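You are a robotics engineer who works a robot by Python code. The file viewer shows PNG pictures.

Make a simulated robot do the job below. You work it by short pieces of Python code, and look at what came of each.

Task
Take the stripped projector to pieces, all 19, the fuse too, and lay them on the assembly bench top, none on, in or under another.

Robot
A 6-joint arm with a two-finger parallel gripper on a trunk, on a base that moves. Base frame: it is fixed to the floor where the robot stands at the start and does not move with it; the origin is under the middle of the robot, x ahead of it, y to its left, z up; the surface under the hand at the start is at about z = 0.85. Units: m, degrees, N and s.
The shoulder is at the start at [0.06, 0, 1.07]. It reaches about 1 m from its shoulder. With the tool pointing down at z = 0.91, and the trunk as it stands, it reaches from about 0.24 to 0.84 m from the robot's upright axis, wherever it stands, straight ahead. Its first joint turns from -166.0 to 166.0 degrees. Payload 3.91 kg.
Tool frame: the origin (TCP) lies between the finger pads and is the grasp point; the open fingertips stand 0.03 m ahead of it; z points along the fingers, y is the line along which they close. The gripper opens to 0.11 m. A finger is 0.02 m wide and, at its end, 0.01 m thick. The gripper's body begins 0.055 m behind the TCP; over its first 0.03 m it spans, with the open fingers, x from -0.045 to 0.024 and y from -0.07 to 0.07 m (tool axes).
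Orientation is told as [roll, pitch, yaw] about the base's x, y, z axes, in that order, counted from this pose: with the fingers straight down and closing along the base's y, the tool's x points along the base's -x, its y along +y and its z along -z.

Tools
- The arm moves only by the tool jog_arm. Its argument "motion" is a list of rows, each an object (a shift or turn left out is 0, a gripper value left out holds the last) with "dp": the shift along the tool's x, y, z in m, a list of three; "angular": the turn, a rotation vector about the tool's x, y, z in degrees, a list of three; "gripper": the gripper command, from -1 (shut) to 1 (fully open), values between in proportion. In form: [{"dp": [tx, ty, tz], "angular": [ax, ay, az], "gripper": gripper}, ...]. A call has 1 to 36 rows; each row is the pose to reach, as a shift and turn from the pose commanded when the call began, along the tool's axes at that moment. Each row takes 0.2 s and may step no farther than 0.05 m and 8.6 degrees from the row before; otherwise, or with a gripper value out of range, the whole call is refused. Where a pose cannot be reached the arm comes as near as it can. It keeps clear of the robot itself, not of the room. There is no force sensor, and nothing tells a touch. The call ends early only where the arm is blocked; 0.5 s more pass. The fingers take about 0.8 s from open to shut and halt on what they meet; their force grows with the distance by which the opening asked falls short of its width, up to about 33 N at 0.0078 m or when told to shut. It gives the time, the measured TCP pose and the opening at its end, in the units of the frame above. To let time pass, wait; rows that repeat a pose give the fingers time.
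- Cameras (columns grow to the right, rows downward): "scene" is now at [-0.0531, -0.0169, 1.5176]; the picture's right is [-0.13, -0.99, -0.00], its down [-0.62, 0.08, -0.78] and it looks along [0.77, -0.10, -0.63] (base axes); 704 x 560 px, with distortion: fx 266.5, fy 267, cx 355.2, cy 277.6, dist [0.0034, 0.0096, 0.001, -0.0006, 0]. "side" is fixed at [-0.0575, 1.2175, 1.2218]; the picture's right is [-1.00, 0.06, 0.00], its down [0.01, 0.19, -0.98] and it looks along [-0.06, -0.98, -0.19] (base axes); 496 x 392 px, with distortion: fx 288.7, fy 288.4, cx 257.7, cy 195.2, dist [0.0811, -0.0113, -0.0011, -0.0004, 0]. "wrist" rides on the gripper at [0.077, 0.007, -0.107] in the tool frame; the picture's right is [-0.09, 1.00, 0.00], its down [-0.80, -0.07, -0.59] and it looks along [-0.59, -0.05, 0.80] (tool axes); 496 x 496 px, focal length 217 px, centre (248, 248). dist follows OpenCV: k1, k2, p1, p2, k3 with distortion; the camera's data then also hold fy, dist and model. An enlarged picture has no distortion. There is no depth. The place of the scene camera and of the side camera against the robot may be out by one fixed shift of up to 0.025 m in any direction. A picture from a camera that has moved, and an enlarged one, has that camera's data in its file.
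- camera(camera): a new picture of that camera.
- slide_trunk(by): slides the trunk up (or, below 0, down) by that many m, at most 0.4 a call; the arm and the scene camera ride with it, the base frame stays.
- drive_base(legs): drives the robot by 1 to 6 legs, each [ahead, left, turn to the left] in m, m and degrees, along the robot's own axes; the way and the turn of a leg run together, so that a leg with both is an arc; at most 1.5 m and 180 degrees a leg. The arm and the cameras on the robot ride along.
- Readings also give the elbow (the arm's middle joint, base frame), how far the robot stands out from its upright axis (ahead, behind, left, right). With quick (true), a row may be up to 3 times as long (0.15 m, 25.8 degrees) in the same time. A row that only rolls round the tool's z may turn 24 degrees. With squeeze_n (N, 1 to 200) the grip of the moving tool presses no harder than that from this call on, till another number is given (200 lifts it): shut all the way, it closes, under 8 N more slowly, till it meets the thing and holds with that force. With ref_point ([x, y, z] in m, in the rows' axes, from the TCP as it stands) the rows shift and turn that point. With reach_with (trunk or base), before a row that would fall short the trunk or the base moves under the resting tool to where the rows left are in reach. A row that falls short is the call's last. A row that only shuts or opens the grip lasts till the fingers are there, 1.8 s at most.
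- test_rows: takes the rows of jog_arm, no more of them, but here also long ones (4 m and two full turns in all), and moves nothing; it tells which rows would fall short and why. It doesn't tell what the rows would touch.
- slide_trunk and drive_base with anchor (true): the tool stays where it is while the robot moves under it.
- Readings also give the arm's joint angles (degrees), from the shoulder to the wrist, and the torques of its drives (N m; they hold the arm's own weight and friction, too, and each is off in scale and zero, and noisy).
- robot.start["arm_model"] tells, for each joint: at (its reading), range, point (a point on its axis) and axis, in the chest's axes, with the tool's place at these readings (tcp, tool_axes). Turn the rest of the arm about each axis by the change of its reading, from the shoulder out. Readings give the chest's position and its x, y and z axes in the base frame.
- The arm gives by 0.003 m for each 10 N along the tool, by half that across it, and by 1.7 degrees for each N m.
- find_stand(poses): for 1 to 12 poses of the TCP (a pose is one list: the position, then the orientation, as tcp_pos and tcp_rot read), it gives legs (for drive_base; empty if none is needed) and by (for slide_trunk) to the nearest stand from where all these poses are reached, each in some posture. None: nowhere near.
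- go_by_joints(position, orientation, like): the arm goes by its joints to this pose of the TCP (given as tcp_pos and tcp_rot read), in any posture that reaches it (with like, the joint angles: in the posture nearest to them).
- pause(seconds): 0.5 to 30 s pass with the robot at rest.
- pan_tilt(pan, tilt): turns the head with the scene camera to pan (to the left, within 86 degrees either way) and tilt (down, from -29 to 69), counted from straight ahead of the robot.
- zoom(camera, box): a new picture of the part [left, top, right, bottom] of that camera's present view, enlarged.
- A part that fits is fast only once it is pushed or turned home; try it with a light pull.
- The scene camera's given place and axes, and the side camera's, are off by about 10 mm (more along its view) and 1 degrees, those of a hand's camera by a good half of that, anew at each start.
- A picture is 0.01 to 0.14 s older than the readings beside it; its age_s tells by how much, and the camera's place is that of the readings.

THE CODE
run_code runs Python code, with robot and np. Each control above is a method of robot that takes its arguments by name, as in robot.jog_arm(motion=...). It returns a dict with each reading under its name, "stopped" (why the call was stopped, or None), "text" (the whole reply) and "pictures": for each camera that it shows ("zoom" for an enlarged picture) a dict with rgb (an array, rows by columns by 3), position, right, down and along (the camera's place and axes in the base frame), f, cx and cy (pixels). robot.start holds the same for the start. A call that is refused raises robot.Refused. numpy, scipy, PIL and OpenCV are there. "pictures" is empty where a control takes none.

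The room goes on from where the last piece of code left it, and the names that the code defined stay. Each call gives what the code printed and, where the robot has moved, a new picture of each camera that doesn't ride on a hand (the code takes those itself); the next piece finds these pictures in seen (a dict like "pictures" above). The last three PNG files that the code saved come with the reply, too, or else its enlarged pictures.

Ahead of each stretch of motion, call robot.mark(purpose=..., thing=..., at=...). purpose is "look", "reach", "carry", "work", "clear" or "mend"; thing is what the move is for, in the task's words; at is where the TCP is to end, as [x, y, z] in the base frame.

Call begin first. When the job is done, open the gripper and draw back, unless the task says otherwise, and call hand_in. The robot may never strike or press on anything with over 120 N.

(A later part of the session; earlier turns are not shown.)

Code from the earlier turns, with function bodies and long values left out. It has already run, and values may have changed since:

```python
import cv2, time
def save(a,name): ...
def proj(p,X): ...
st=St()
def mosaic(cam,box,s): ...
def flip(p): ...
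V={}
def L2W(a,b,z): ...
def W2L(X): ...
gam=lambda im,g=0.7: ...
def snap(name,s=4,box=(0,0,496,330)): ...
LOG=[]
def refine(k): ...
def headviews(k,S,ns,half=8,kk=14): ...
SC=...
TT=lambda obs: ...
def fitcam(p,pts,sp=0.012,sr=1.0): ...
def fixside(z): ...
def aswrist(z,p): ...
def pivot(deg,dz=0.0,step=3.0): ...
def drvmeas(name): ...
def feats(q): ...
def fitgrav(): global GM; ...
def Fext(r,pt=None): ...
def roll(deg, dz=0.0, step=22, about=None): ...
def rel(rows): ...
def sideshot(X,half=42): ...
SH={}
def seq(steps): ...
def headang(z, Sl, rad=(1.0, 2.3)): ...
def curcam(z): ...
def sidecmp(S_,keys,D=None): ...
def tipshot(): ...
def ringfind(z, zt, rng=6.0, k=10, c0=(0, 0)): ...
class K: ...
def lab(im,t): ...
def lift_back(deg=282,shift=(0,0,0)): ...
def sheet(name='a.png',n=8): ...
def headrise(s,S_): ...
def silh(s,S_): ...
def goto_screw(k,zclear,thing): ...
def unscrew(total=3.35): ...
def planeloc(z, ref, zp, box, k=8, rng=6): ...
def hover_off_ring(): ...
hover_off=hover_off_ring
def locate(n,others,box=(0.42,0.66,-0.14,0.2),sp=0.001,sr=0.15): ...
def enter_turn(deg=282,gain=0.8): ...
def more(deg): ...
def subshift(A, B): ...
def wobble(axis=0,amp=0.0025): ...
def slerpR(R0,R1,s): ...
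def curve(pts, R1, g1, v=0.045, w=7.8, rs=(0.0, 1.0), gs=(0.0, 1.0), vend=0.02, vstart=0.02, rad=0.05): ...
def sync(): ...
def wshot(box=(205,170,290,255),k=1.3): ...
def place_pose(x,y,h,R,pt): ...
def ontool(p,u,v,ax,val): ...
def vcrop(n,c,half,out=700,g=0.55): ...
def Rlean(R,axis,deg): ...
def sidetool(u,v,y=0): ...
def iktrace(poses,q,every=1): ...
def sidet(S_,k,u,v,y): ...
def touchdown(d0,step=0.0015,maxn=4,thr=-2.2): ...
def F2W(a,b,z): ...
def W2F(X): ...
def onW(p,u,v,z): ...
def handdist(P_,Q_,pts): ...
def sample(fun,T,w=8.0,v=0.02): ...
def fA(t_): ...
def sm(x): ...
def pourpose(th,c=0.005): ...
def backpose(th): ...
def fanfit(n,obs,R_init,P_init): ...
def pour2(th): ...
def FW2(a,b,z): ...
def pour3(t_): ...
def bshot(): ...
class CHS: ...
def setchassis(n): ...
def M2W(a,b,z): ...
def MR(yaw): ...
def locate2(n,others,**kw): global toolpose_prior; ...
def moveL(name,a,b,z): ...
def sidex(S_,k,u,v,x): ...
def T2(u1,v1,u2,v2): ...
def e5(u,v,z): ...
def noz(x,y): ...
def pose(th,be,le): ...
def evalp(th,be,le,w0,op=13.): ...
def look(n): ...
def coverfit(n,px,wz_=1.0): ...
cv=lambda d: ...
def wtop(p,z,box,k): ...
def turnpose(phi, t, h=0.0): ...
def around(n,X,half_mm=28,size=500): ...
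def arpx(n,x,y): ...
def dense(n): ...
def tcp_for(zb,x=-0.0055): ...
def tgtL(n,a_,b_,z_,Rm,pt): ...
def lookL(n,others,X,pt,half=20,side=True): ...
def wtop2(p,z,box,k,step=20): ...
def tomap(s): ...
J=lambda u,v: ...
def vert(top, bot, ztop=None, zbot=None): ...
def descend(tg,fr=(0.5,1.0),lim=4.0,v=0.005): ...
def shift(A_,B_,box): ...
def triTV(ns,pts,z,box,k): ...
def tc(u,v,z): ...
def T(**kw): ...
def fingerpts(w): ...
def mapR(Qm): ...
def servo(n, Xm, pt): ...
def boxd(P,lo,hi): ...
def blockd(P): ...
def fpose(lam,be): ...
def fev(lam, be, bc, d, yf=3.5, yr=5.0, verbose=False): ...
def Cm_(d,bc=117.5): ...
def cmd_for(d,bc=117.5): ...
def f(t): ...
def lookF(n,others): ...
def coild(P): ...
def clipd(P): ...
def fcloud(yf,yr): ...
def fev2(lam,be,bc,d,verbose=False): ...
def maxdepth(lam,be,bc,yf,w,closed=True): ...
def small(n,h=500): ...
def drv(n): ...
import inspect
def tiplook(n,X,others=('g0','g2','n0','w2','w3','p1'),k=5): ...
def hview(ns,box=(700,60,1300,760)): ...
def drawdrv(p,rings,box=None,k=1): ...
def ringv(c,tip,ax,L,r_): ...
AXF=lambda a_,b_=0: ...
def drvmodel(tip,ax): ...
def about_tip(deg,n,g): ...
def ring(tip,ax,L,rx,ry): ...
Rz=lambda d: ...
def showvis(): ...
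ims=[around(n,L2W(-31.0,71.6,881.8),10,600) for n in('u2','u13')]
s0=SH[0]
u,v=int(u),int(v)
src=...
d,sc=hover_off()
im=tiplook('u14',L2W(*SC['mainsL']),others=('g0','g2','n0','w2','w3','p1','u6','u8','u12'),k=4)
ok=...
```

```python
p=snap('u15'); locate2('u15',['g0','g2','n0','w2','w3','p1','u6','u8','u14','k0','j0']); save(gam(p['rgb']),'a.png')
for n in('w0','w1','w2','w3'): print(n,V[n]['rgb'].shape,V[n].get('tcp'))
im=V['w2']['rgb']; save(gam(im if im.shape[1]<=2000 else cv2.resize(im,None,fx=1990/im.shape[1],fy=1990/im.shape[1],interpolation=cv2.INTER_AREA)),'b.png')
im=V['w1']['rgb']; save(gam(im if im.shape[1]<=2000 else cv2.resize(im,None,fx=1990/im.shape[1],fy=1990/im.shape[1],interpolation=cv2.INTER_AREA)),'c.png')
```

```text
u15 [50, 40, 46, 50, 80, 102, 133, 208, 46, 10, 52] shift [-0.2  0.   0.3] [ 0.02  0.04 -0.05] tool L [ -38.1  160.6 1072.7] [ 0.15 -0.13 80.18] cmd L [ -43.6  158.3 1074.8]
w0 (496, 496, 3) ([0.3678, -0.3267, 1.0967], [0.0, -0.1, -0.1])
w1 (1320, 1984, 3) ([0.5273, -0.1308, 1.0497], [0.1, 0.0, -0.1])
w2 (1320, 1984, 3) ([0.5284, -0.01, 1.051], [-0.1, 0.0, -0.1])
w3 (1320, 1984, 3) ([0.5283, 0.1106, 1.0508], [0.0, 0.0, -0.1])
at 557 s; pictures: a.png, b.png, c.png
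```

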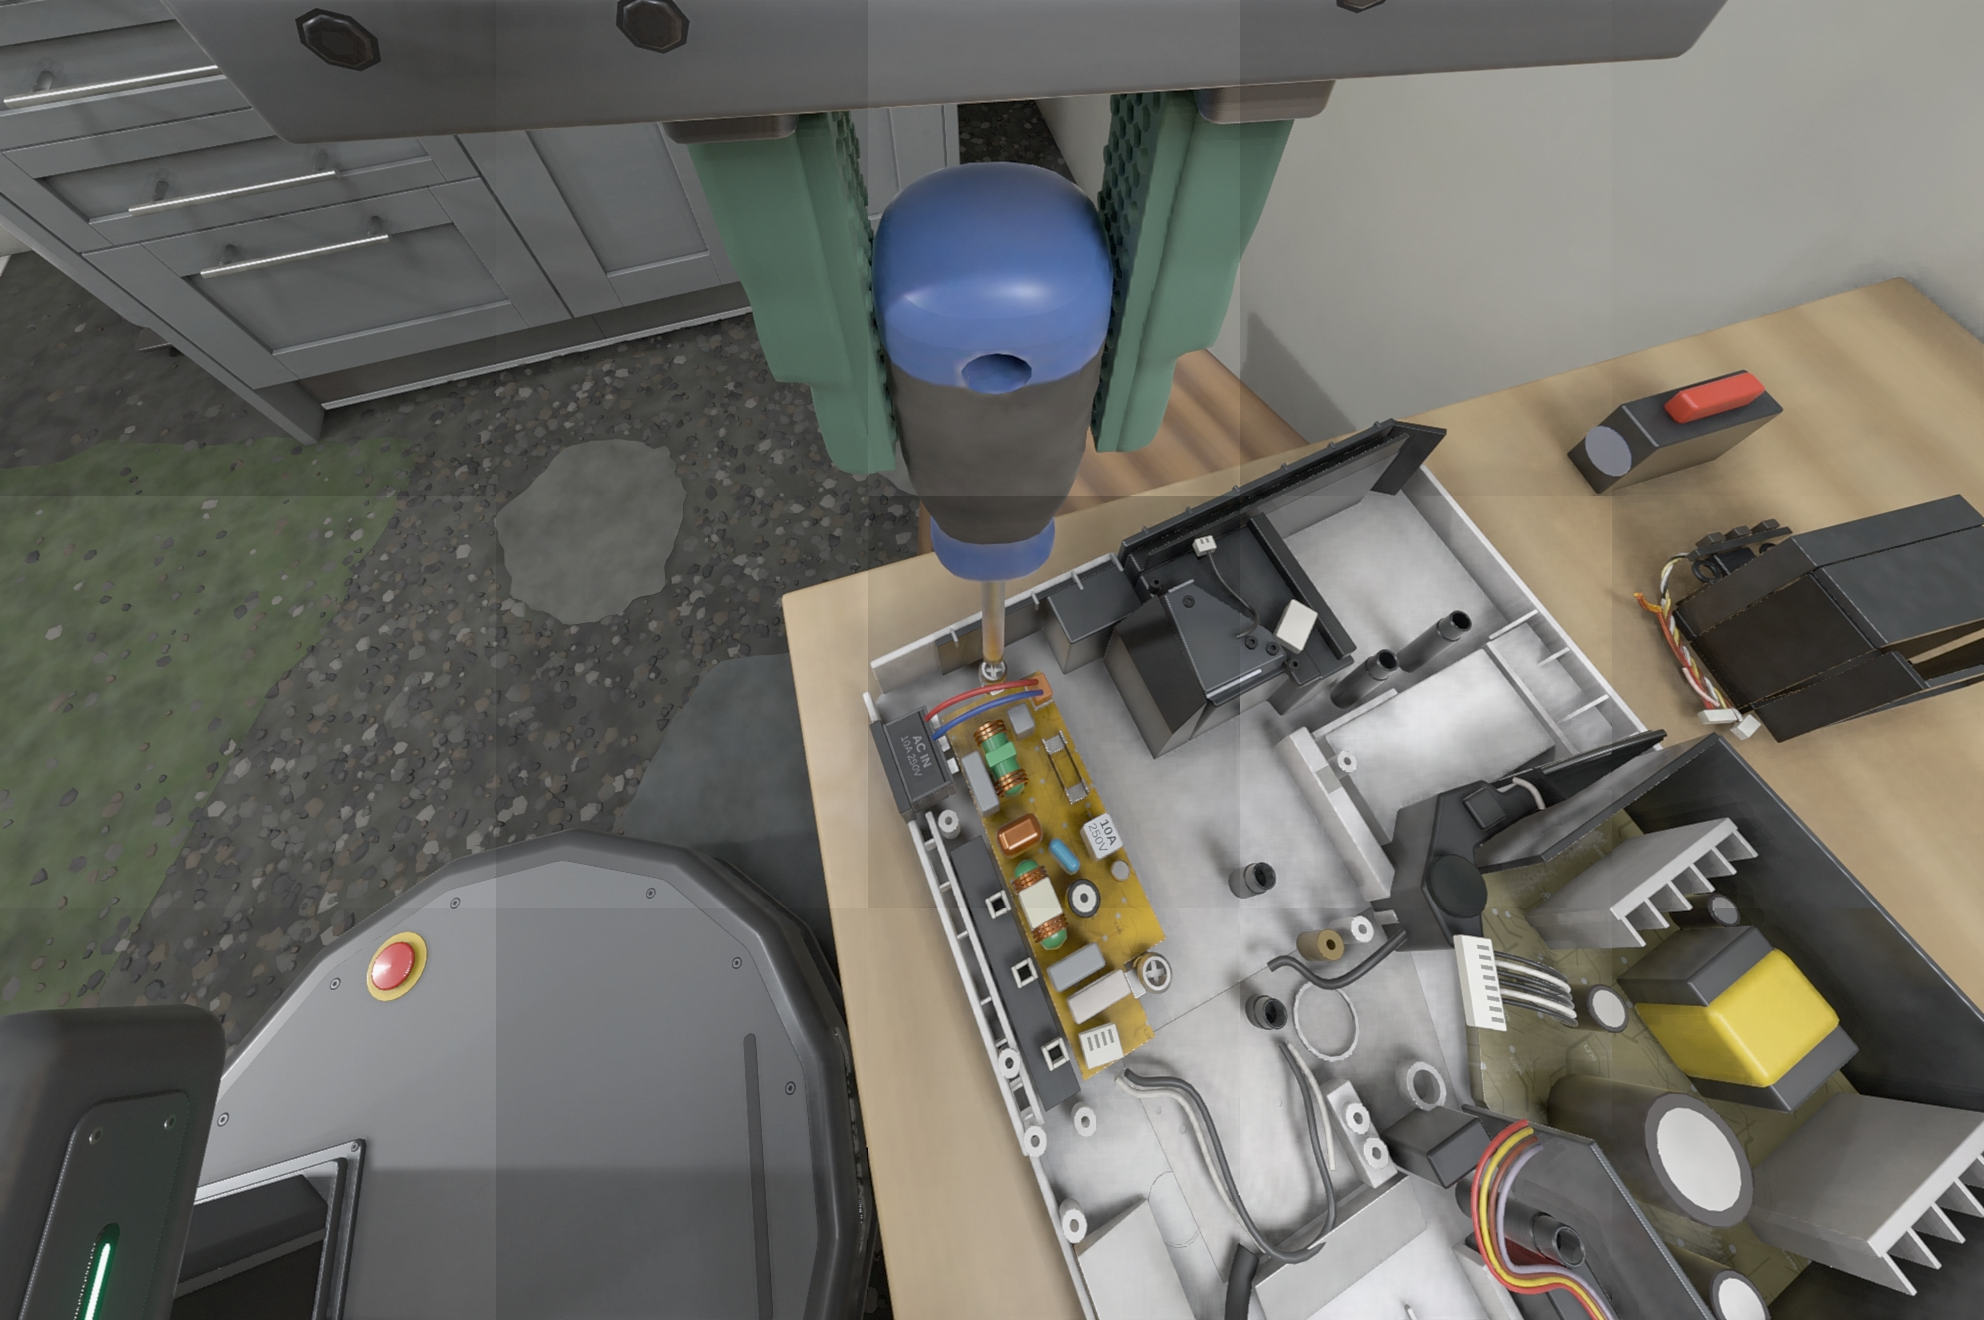

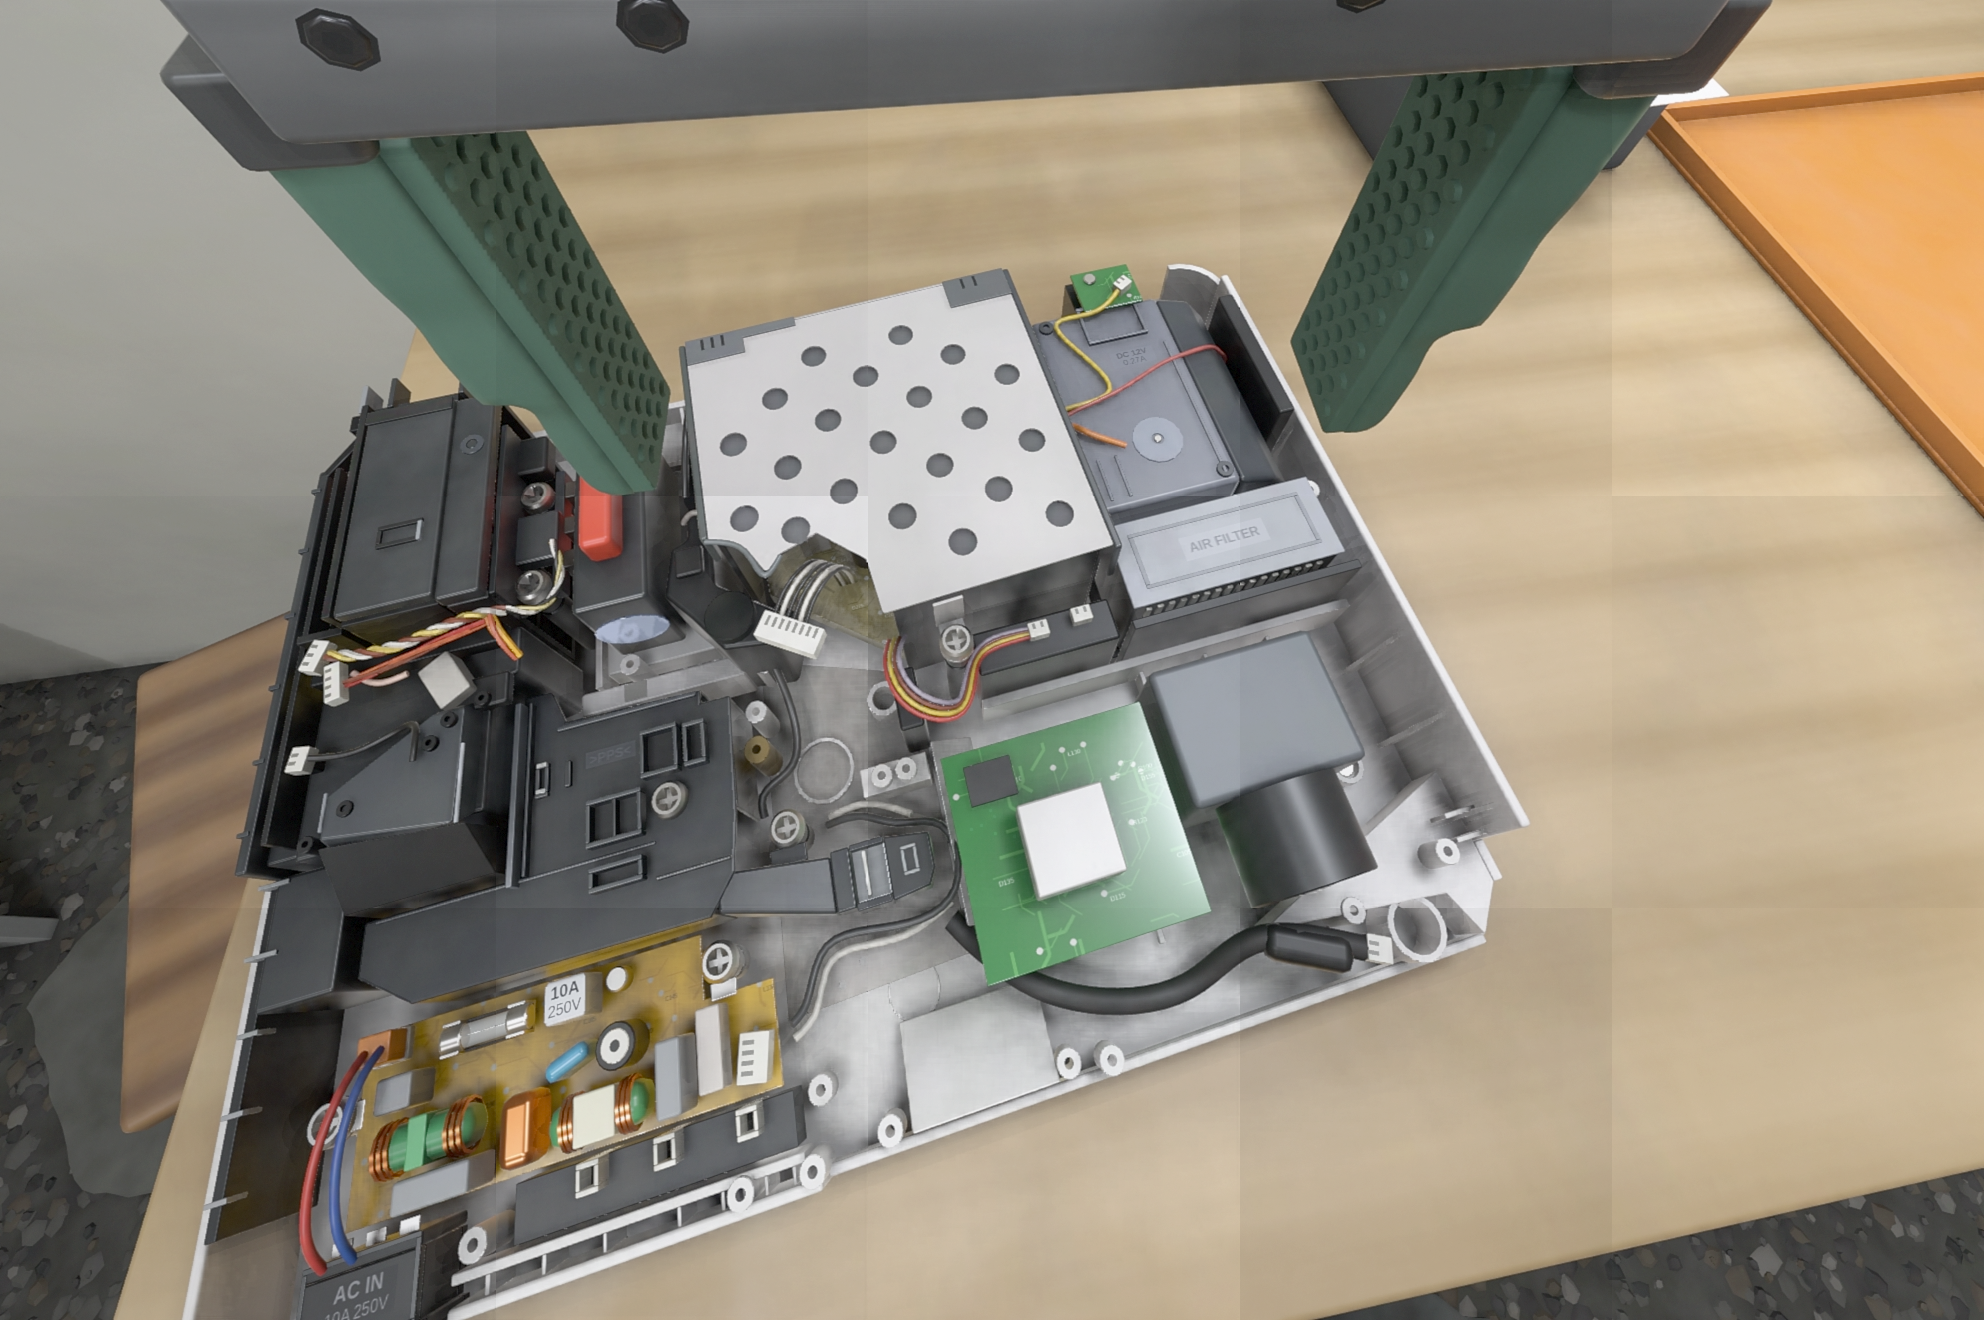

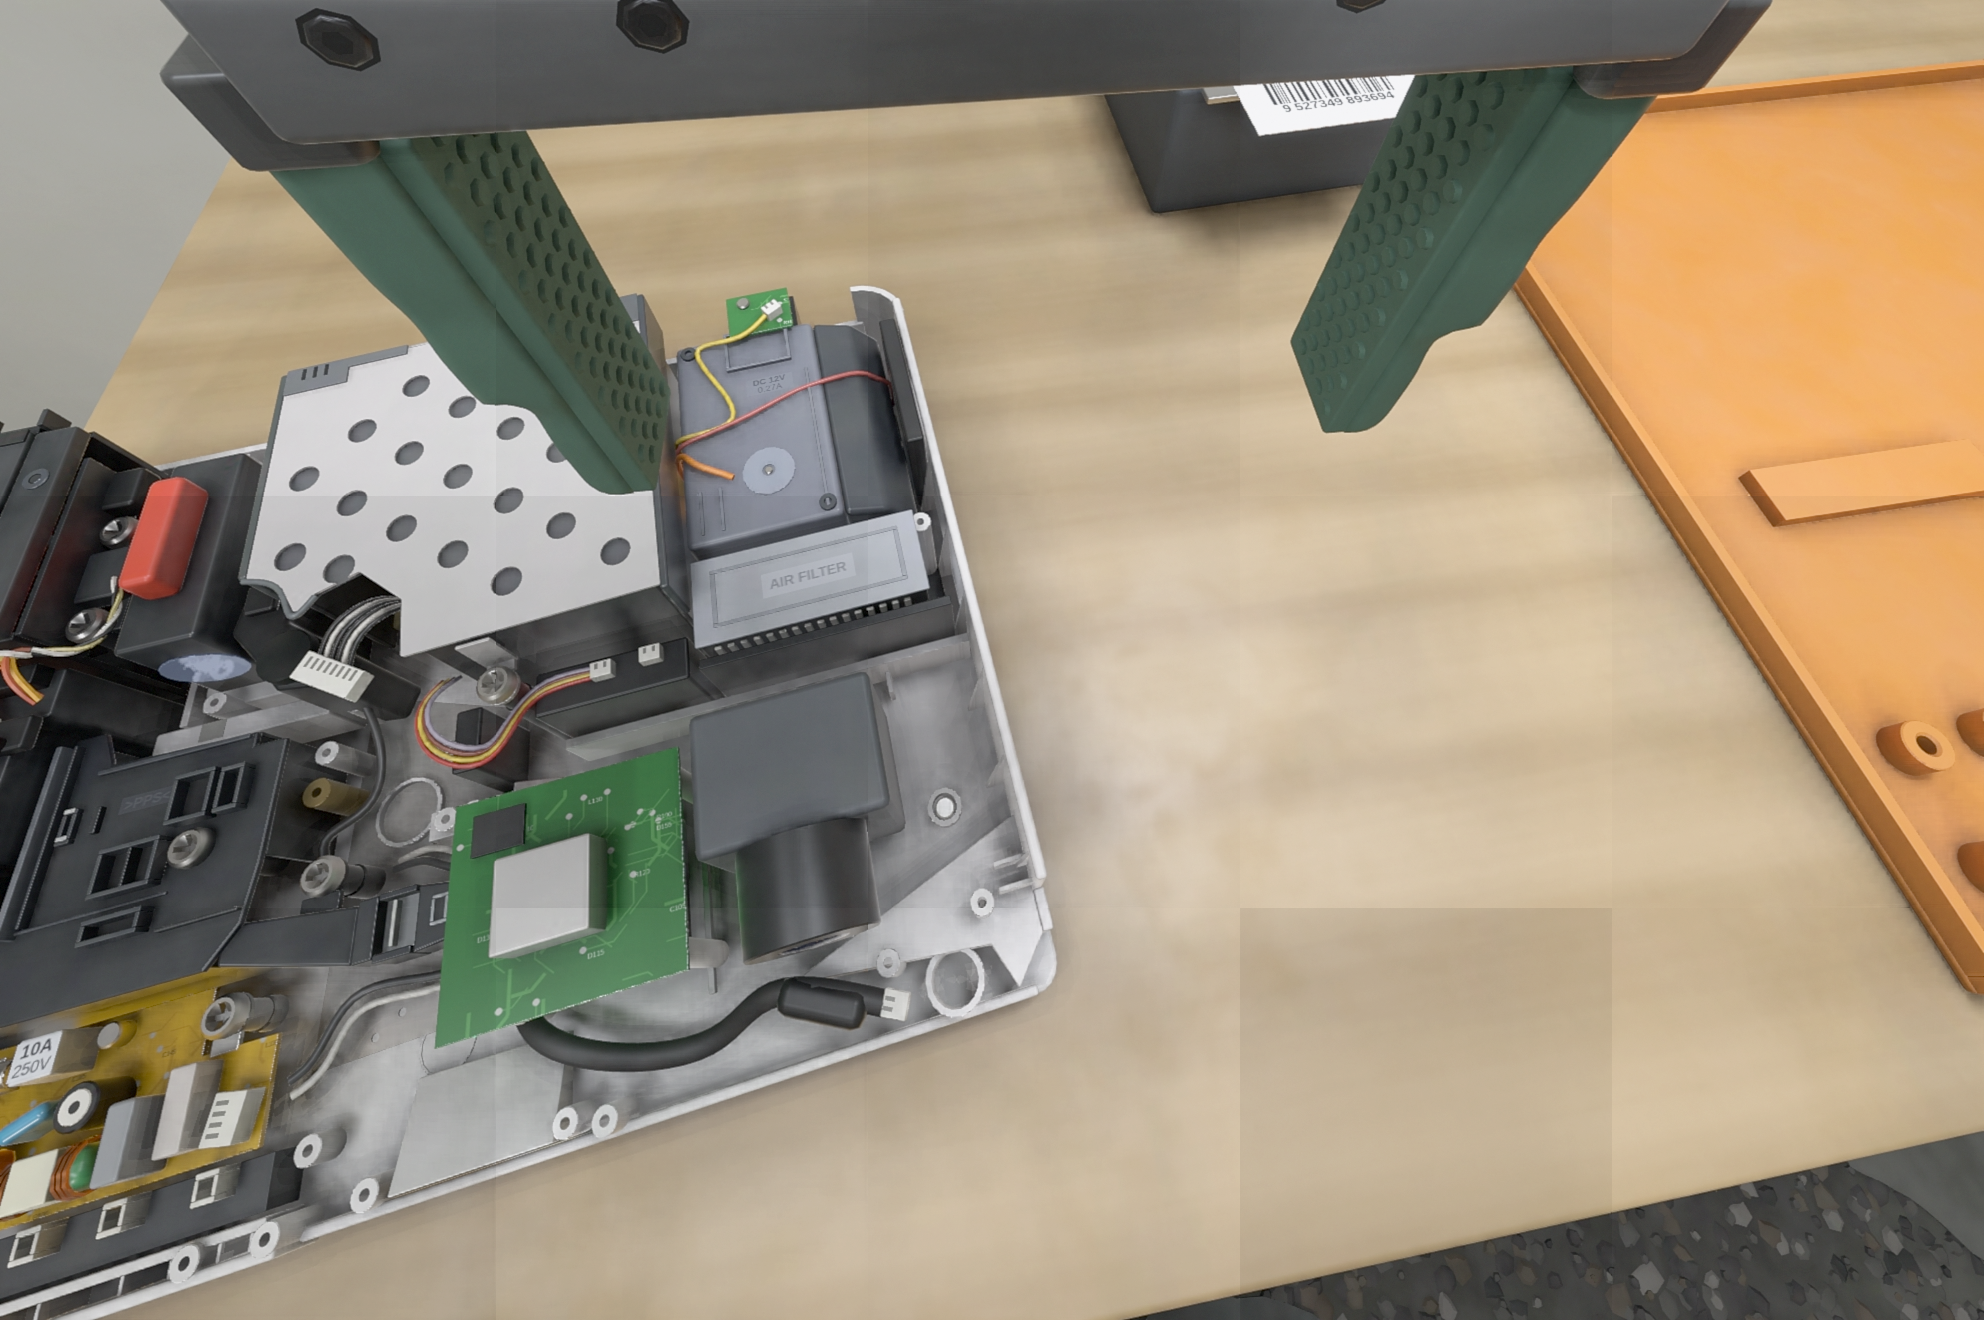

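```python
p=mosaic('scene',[410,245,610,345],6); V['sc2']=p; print(p['rgb'].shape)
save(cv2.resize(gam(p['rgb']),None,fx=1.6,fy=1.6,interpolation=cv2.INTER_CUBIC),'a.png')
save(wtop2(p,853,(420,920,-900,-340),2.5,step=20),'b.png')
```

```text
(600, 1195, 3)
at 557 s; pictures: a.png, b.png
```

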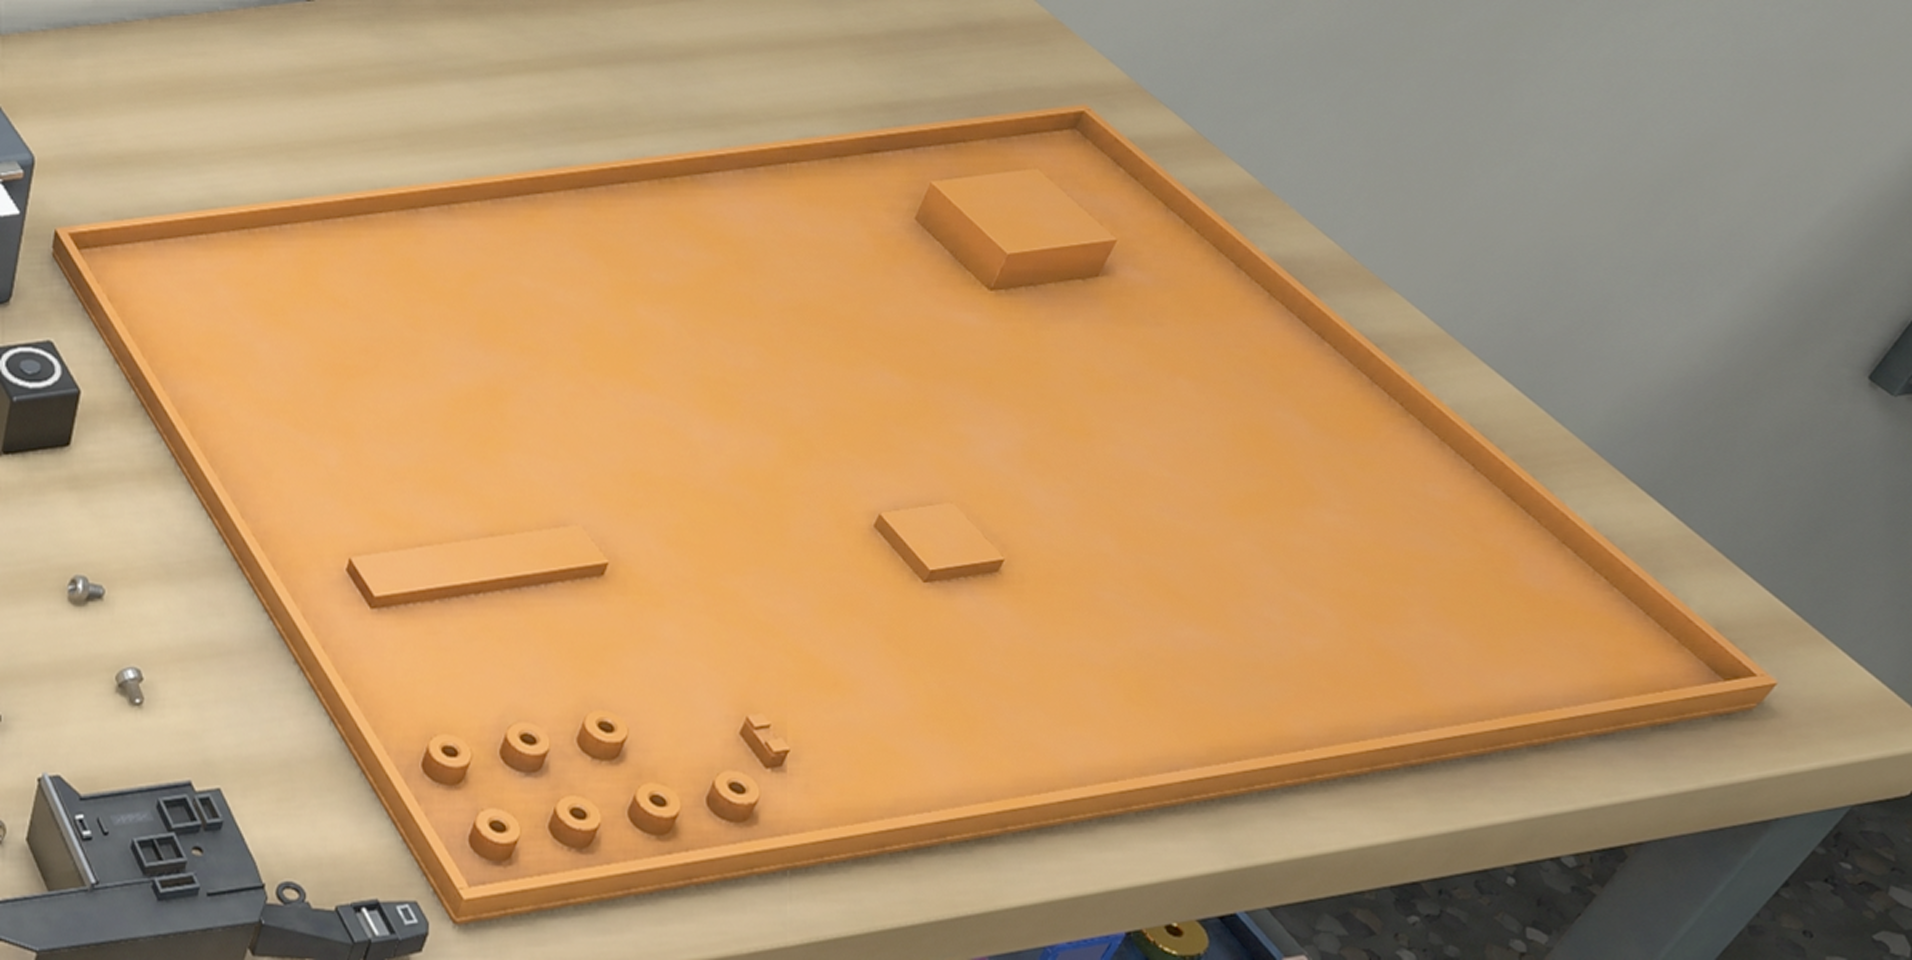

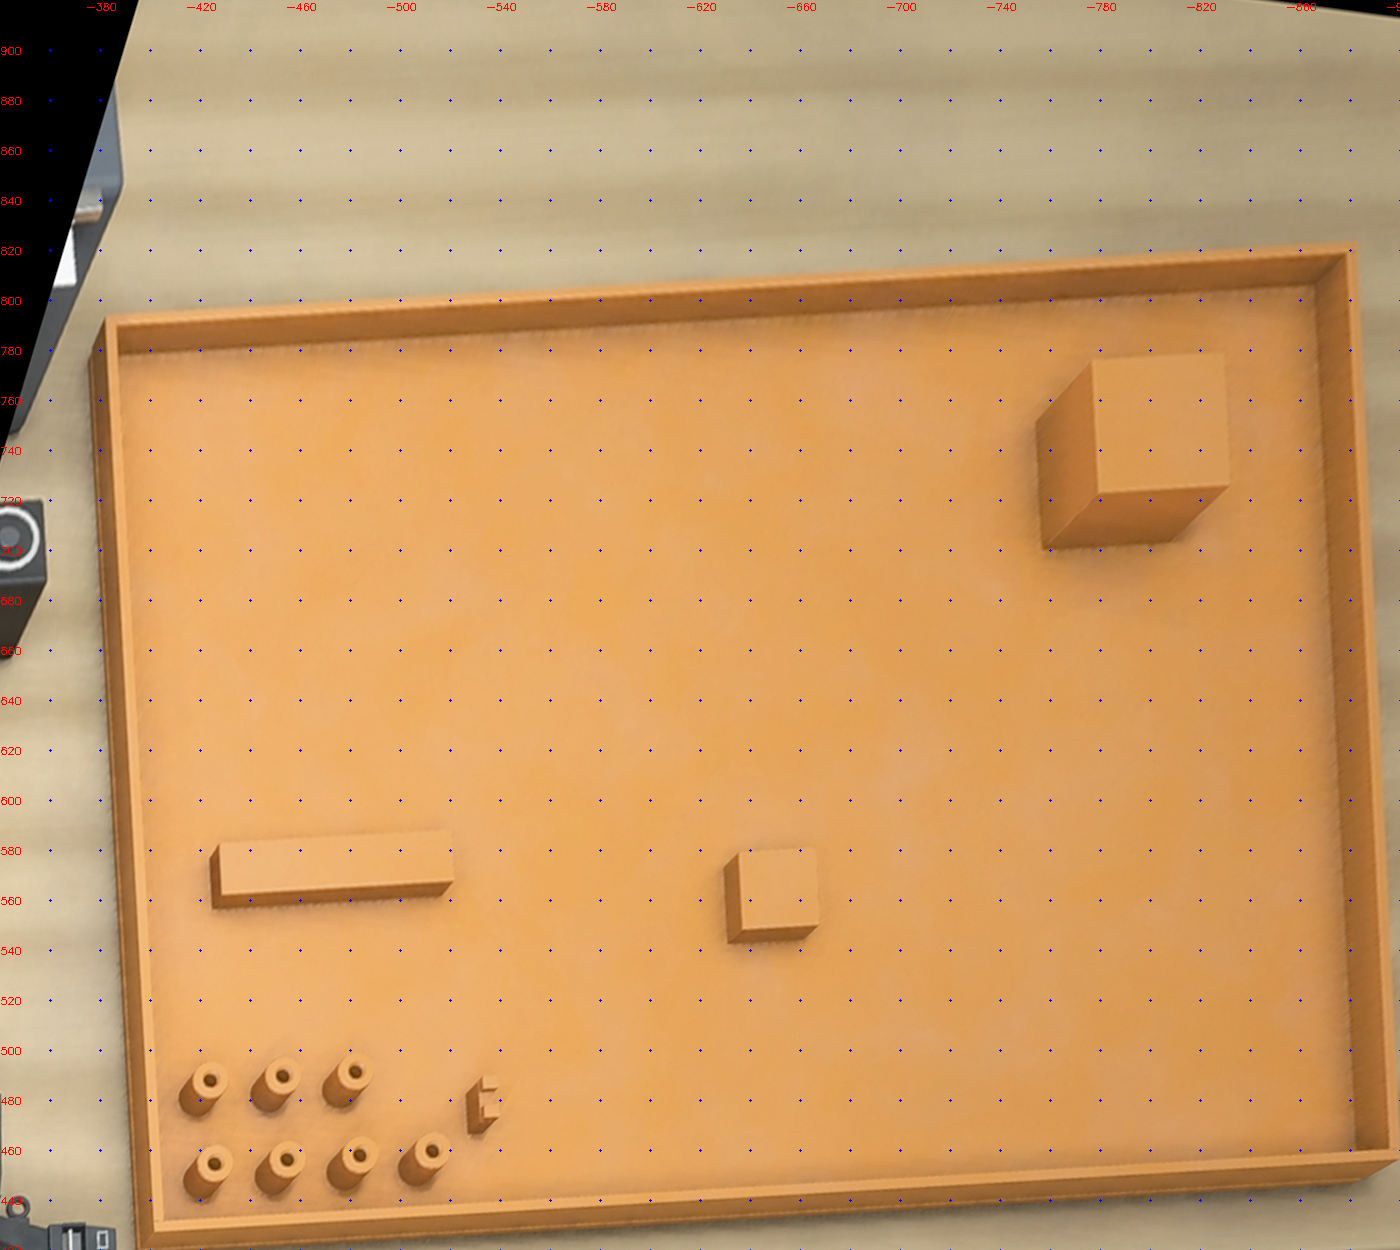

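```python
for r in LOG:
    if r['time_s']<50 or r['time_s']>365 and r['time_s']<472: print(r['time_s'],W2L(r['tcp_pos']).round(0),np.round(r['tcp_rot']),'w',r['grip_width'],'F',Fext(r)[0])
```

```text
7.0 [ 85.  88. 944.] [ 0.  0. 10.] w 0.0255 F [-0.1  1.3 -2.1]
7.6 [ 86.  87. 944.] [-0.  0.  9.] w 0.0078 F [-0.3  1.6 -2. ]
8.6 [ 84.  87. 952.] [-0.  0.  9.] w 0.0078 F [ 0.3 -0.   1. ]
12.3 [243. 142. 928.] [0. 0. 3.] w 0.0078 F [ 0.1 -0.4 -0.3]
13.0 [241. 142. 921.] [0. 0. 3.] w 0.0078 F [ 0.7 -0.4 -5.9]
16.8 [-29. -21. 980.] [-0.  0.  9.] w 0.0398 F [ 0.2 -0.3  0.5]
18.0 [-31. -16. 940.] [-0.  0.  9.] w 0.0339 F [-0.2 -0.1  1. ]
18.8 [-30. -18. 939.] [-0.  0. 10.] w 0.02 F [-0.2  2.6  0.1]
20.1 [-31. -17. 947.] [-0.  0. 10.] w 0.02 F [-0.3 -0.3  0.5]
22.6 [  35. -177. 1000.] [0. 0. 5.] w 0.02 F [0.3 0.4 0.7]
24.6 [ 118. -275.  887.] [-0.  0.  3.] w 0.02 F [ 0.2 -0.6  0. ]
29.4 [-24. -74. 975.] [-0.  0.  9.] w 0.058 F [-0.6 -0.2  0.8]
31.0 [-22. -72. 923.] [-0.  0.  9.] w 0.058 F [ 0.  -0.4 -1. ]
32.1 [-22. -73. 924.] [-0.  0.  9.] w 0.0463 F [ 0.1 -0.2  0.7]
32.8 [-21. -71. 932.] [-0.  0.  9.] w 0.0463 F [0.2 0.3 0.8]
35.7 [ 133. -199.  913.] [0. 0. 3.] w 0.0463 F [-0.5 -1.   0.2]
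37.2 [ 133. -199.  913.] [0. 0. 3.] w 0.0463 F [ 0.6 -0.7 -0.9]
40.5 [-29. -20. 947.] [-0.  0.  9.] w 0.0384 F [-0.7  0.4  0.9]
41.4 [-28. -21. 907.] [-0.  0.  9.] w 0.0384 F [0.2 0.5 0.2]
42.1 [-28. -21. 906.] [-0.  0.  9.] w 0.0271 F [-0.4  1.1  1.9]
42.9 [-27. -21. 918.] [-0.  0.  9.] w 0.0271 F [-0.2 -0.3 -0.1]
47.4 [ 113. -346.  901.] [0. 0. 3.] w 0.0271 F [-0.4 -0.6  0.2]
365.8 [ -84. -249.  900.] [ 0. -0. 90.] w 0.071 F [-0.7  0.1  1.4]
367.2 [-104. -284.  915.] [ 0. -0. 90.] w 0.0469 F [-0.7  0.5  1.3]
369.3 [-104. -294.  907.] [  0.  -9. 110.] w 0.02 F [-1.  -0.   1.5]
371.1 [-104. -296.  902.] [  0.  -9. 110.] w 0.0147 F [-0.6  0.3  1.4]
371.5 [-104. -296.  901.] [  0.  -9. 110.] w 0.0148 F [-0.4  0.4  0.1]
372.7 [-104. -296.  902.] [  0.  -9. 110.] w 0.0007 F [-0.9  0.3 -0.2]
373.9 [-103. -296.  912.] [  0.  -9. 110.] w 0.0196 F [-0.2  0.6  1.1]
375.3 [-106. -295.  904.] [ 11. -14. 110.] w 0.0196 F [-1.   0.6  0.4]
377.8 [ -89. -211.  903.] [ 0. 43. 91.] w 0.0824 F [-2.1  2.4  0.6]
378.7 [ -89. -207.  890.] [-0. 43. 91.] w 0.0715 F [-1.8  0.4 -0.7]
379.7 [ -89. -208.  891.] [ 0. 43. 91.] w 0.0635 F [-0.9 -0.7 -0.7]
383.6 [ -72. -278.  951.] [ -0. -68.  90.] w 0.0633 F [-1.4  1.  -1.1]
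387.5 [ -95. -244.  894.] [-0. 43. 91.] w 0.0633 F [-1.6 -0.5 -1.2]
388.3 [ -97. -240.  890.] [-0. 43. 91.] w 0.0633 F [-1.4  1.1  0.8]
389.6 [ -97. -241.  890.] [ 0. 43. 92.] w 0.0766 F [-1.9  0.1 -1.3]
393.6 [ 15.   3. 962.] [ 0.  8. 11.] w 0.0145 F [ 0.1 -0.8 -2.2]
394.3 [ 16.   1. 953.] [ 0.  5. 11.] w 0.0145 F [ 0.2 -0.2  0.5]
395.0 [ 16.   1. 946.] [ 0.  5. 11.] w 0.0144 F [ 0.2  0.8 -4.4]
395.8 [ 16.   1. 946.] [ 0.  5. 11.] w 0.0081 F [ 0.  -2.5 -3.3]
397.0 [ 16.   1. 968.] [ 0.  5. 11.] w 0.0077 F [ 0.3  0.1 -0.2]
400.5 [ -13. -321.  890.] [ 0. 35.  0.] w 0.0077 F [-1.4 -1.4 -1.8]
401.0 [ -13. -321.  888.] [ 0. 35.  0.] w 0.0077 F [0.1 0.8 0.2]
401.6 [ -13. -322.  888.] [ 0. 35.  0.] w 0.0126 F [ 0.4  0.2 -0.3]
406.2 [ 81. -19. 964.] [  0.  -0. 103.] w 0.1094 F [-0.2 -1.2 -0.5]
407.2 [ 81. -18. 952.] [  0.  -0. 103.] w 0.1094 F [ 0.3 -0.7 -1.6]
407.8 [ 79. -19. 942.] [  0.  -0. 103.] w 0.1094 F [-0.5 -0.6  0.3]
409.1 [ 79. -19. 944.] [  0.  -0. 103.] w 0.1006 F [-0.7  1.3 -1. ]
410.0 [ 80. -19. 948.] [  0.  -0. 103.] w 0.1006 F [-0.6 -0.9  1.2]
411.2 [ 78. -20. 967.] [  0.  -0. 103.] w 0.1006 F [-0.6  0.1  2. ]
412.2 [ 78. -20. 995.] [  0.  -0. 103.] w 0.1006 F [-0.5 -0.3  0.9]
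416.3 [ 278. -167.  889.] [0. 0. 4.] w 0.1006 F [ 0.1 -0.1  0.1]
417.8 [ 277. -167.  883.] [0. 0. 4.] w 0.1101 F [ 0.6 -0.1 -0.2]
420.1 [ 104.   13. 1000.] [ 0.  0. 13.] w 0.07 F [ 0.2 -0.8 -1. ]
421.5 [ 88.  41. 960.] [-0. -0. 13.] w 0.0159 F [-0.5 -0.9 -0.7]
424.6 [ 87.  42. 935.] [ 0.  0. 13.] w 0.0028 F [ 1.3 -5.3  0.6]
425.3 [ 89.  42. 934.] [ 0. -0. 13.] w 0.0028 F [-0.9 -3.8 12.6]
426.4 [ 90.  42. 934.] [ 0.  0. 13.] w 0.0126 F [-0.7  1.6  1.6]
428.5 [ 20. -81. 956.] [ 0.  0. 11.] w 0.0708 F [-0.2  0.3  0.4]
429.3 [ 20. -82. 945.] [ 0.  0. 10.] w 0.0708 F [ 0.  -0.4  0.1]
431.5 [ 22. -83. 937.] [ 0.  0. 10.] w 0.064 F [ 0.1 -2.8 -2.7]
432.1 [ 21. -83. 939.] [ 0.  0. 10.] w 0.0636 F [-0.4 -0.6  1.5]
433.7 [ 22. -85. 991.] [ 0.  0. 10.] w 0.0636 F [-0.4  0.3  1.4]
435.8 [ 196. -121.  917.] [0. 0. 5.] w 0.0636 F [ 0.1 -0.2  1. ]
437.3 [ 196. -123.  918.] [0. 0. 5.] w 0.0743 F [ 0.  -0.6 -0.3]
440.8 [  86. -102.  950.] [ 0.  0. 99.] w 0.0787 F [-0.2 -1.2 -0. ]
443.9 [  85. -100.  929.] [ 0. -0. 99.] w 0.0737 F [-0.3 -0.3 -1.8]
444.3 [  85. -100.  929.] [ 0. -0. 99.] w 0.0737 F [-3.7 -3.1 10.3]
444.8 [  85. -100.  934.] [ 0.  0. 99.] w 0.0737 F [-0.7 -0.2  9.3]
445.6 [  86. -101.  929.] [ -0.   0. 100.] w 0.0738 F [-0.9  1.6  1.7]
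446.4 [ 87. -99. 929.] [ 0.  0. 99.] w 0.0788 F [-0.7 -0.2 -0.8]
449.0 [-14. 127. 926.] [ 20.   0. 101.] w 0.0099 F [-0.  -1.1 -1. ]
450.0 [-20. 124. 916.] [ 20.   0. 101.] w 0.0099 F [-0.1  0.   0.9]
452.4 [-22. 121. 913.] [ 20.   0. 101.] w 0.0098 F [-0.3 -0.1 -1.4]
454.6 [-20. 113. 917.] [ 22. -24.  92.] w 0.0099 F [-0.2 -0.6 -0.2]
455.3 [-20. 114. 912.] [ 22. -24.  92.] w 0.0099 F [-0.7 -0.5 -0.4]
455.8 [-21. 114. 912.] [ 22. -24.  92.] w 0.0098 F [-2.1 -1.8 -5.3]
457.3 [-18. 118. 914.] [ 28. -24.  89.] w 0.0066 F [-0.8 -0.9 -0.5]
458.2 [-19. 119. 910.] [ 28. -24.  89.] w 0.0066 F [-0.5 -0.3  0.7]
458.6 [-19. 120. 910.] [ 28. -24.  89.] w 0.0066 F [ 0.3 -1.1 -1.1]
459.1 [-20. 118. 908.] [ 28. -24.  89.] w 0.0064 F [ 1.3 -0.6 -1.6]
460.3 [-19. 118. 910.] [ 28. -24.  89.] w 0.0039 F [ 0.3 -0.1 -3.1]
461.1 [-19. 120. 913.] [ 28. -24.  89.] w 0.0029 F [-2.3 -1.1  1.9]
462.2 [-17. 116. 932.] [ 28. -24.  88.] w 0.0039 F [-0.1 -0.8  1.4]
466.0 [  54. -218.  889.] [  0. -27.  92.] w 0.0039 F [-0.3 -1.   0.8]
468.1 [  54. -221.  883.] [  0. -27.  92.] w 0.009 F [-0.9 -0.8  0.2]
471.9 [-117. -594.  906.] [ 0. 62. 93.] w 0.0485 F [-0.9  0.6 -0.8]
at 557 s; pictures: none, as the robot has not moved
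```

```python
p=mosaic('side',[50,205,145,255],6); V['sd4']=p; save(cv2.resize(gam(p['rgb']),None,fx=3,fy=3,interpolation=cv2.INTER_CUBIC),'a.png')
p=flip(mosaic('wrist',[124,124,248,248],6)); print(p['rgb'].shape); save(cv2.resize(gam(p['rgb']),None,fx=2,fy=2,interpolation=cv2.INTER_CUBIC),'b.png')
save(cv2.resize(gam(V['u7']['rgb'][760:1300,250:1050]),None,fx=2.4,fy=2.4,interpolation=cv2.INTER_CUBIC),'c.png')
```

```text
(743, 743, 3)
at 557 s; pictures: a.png, b.png, c.png
```

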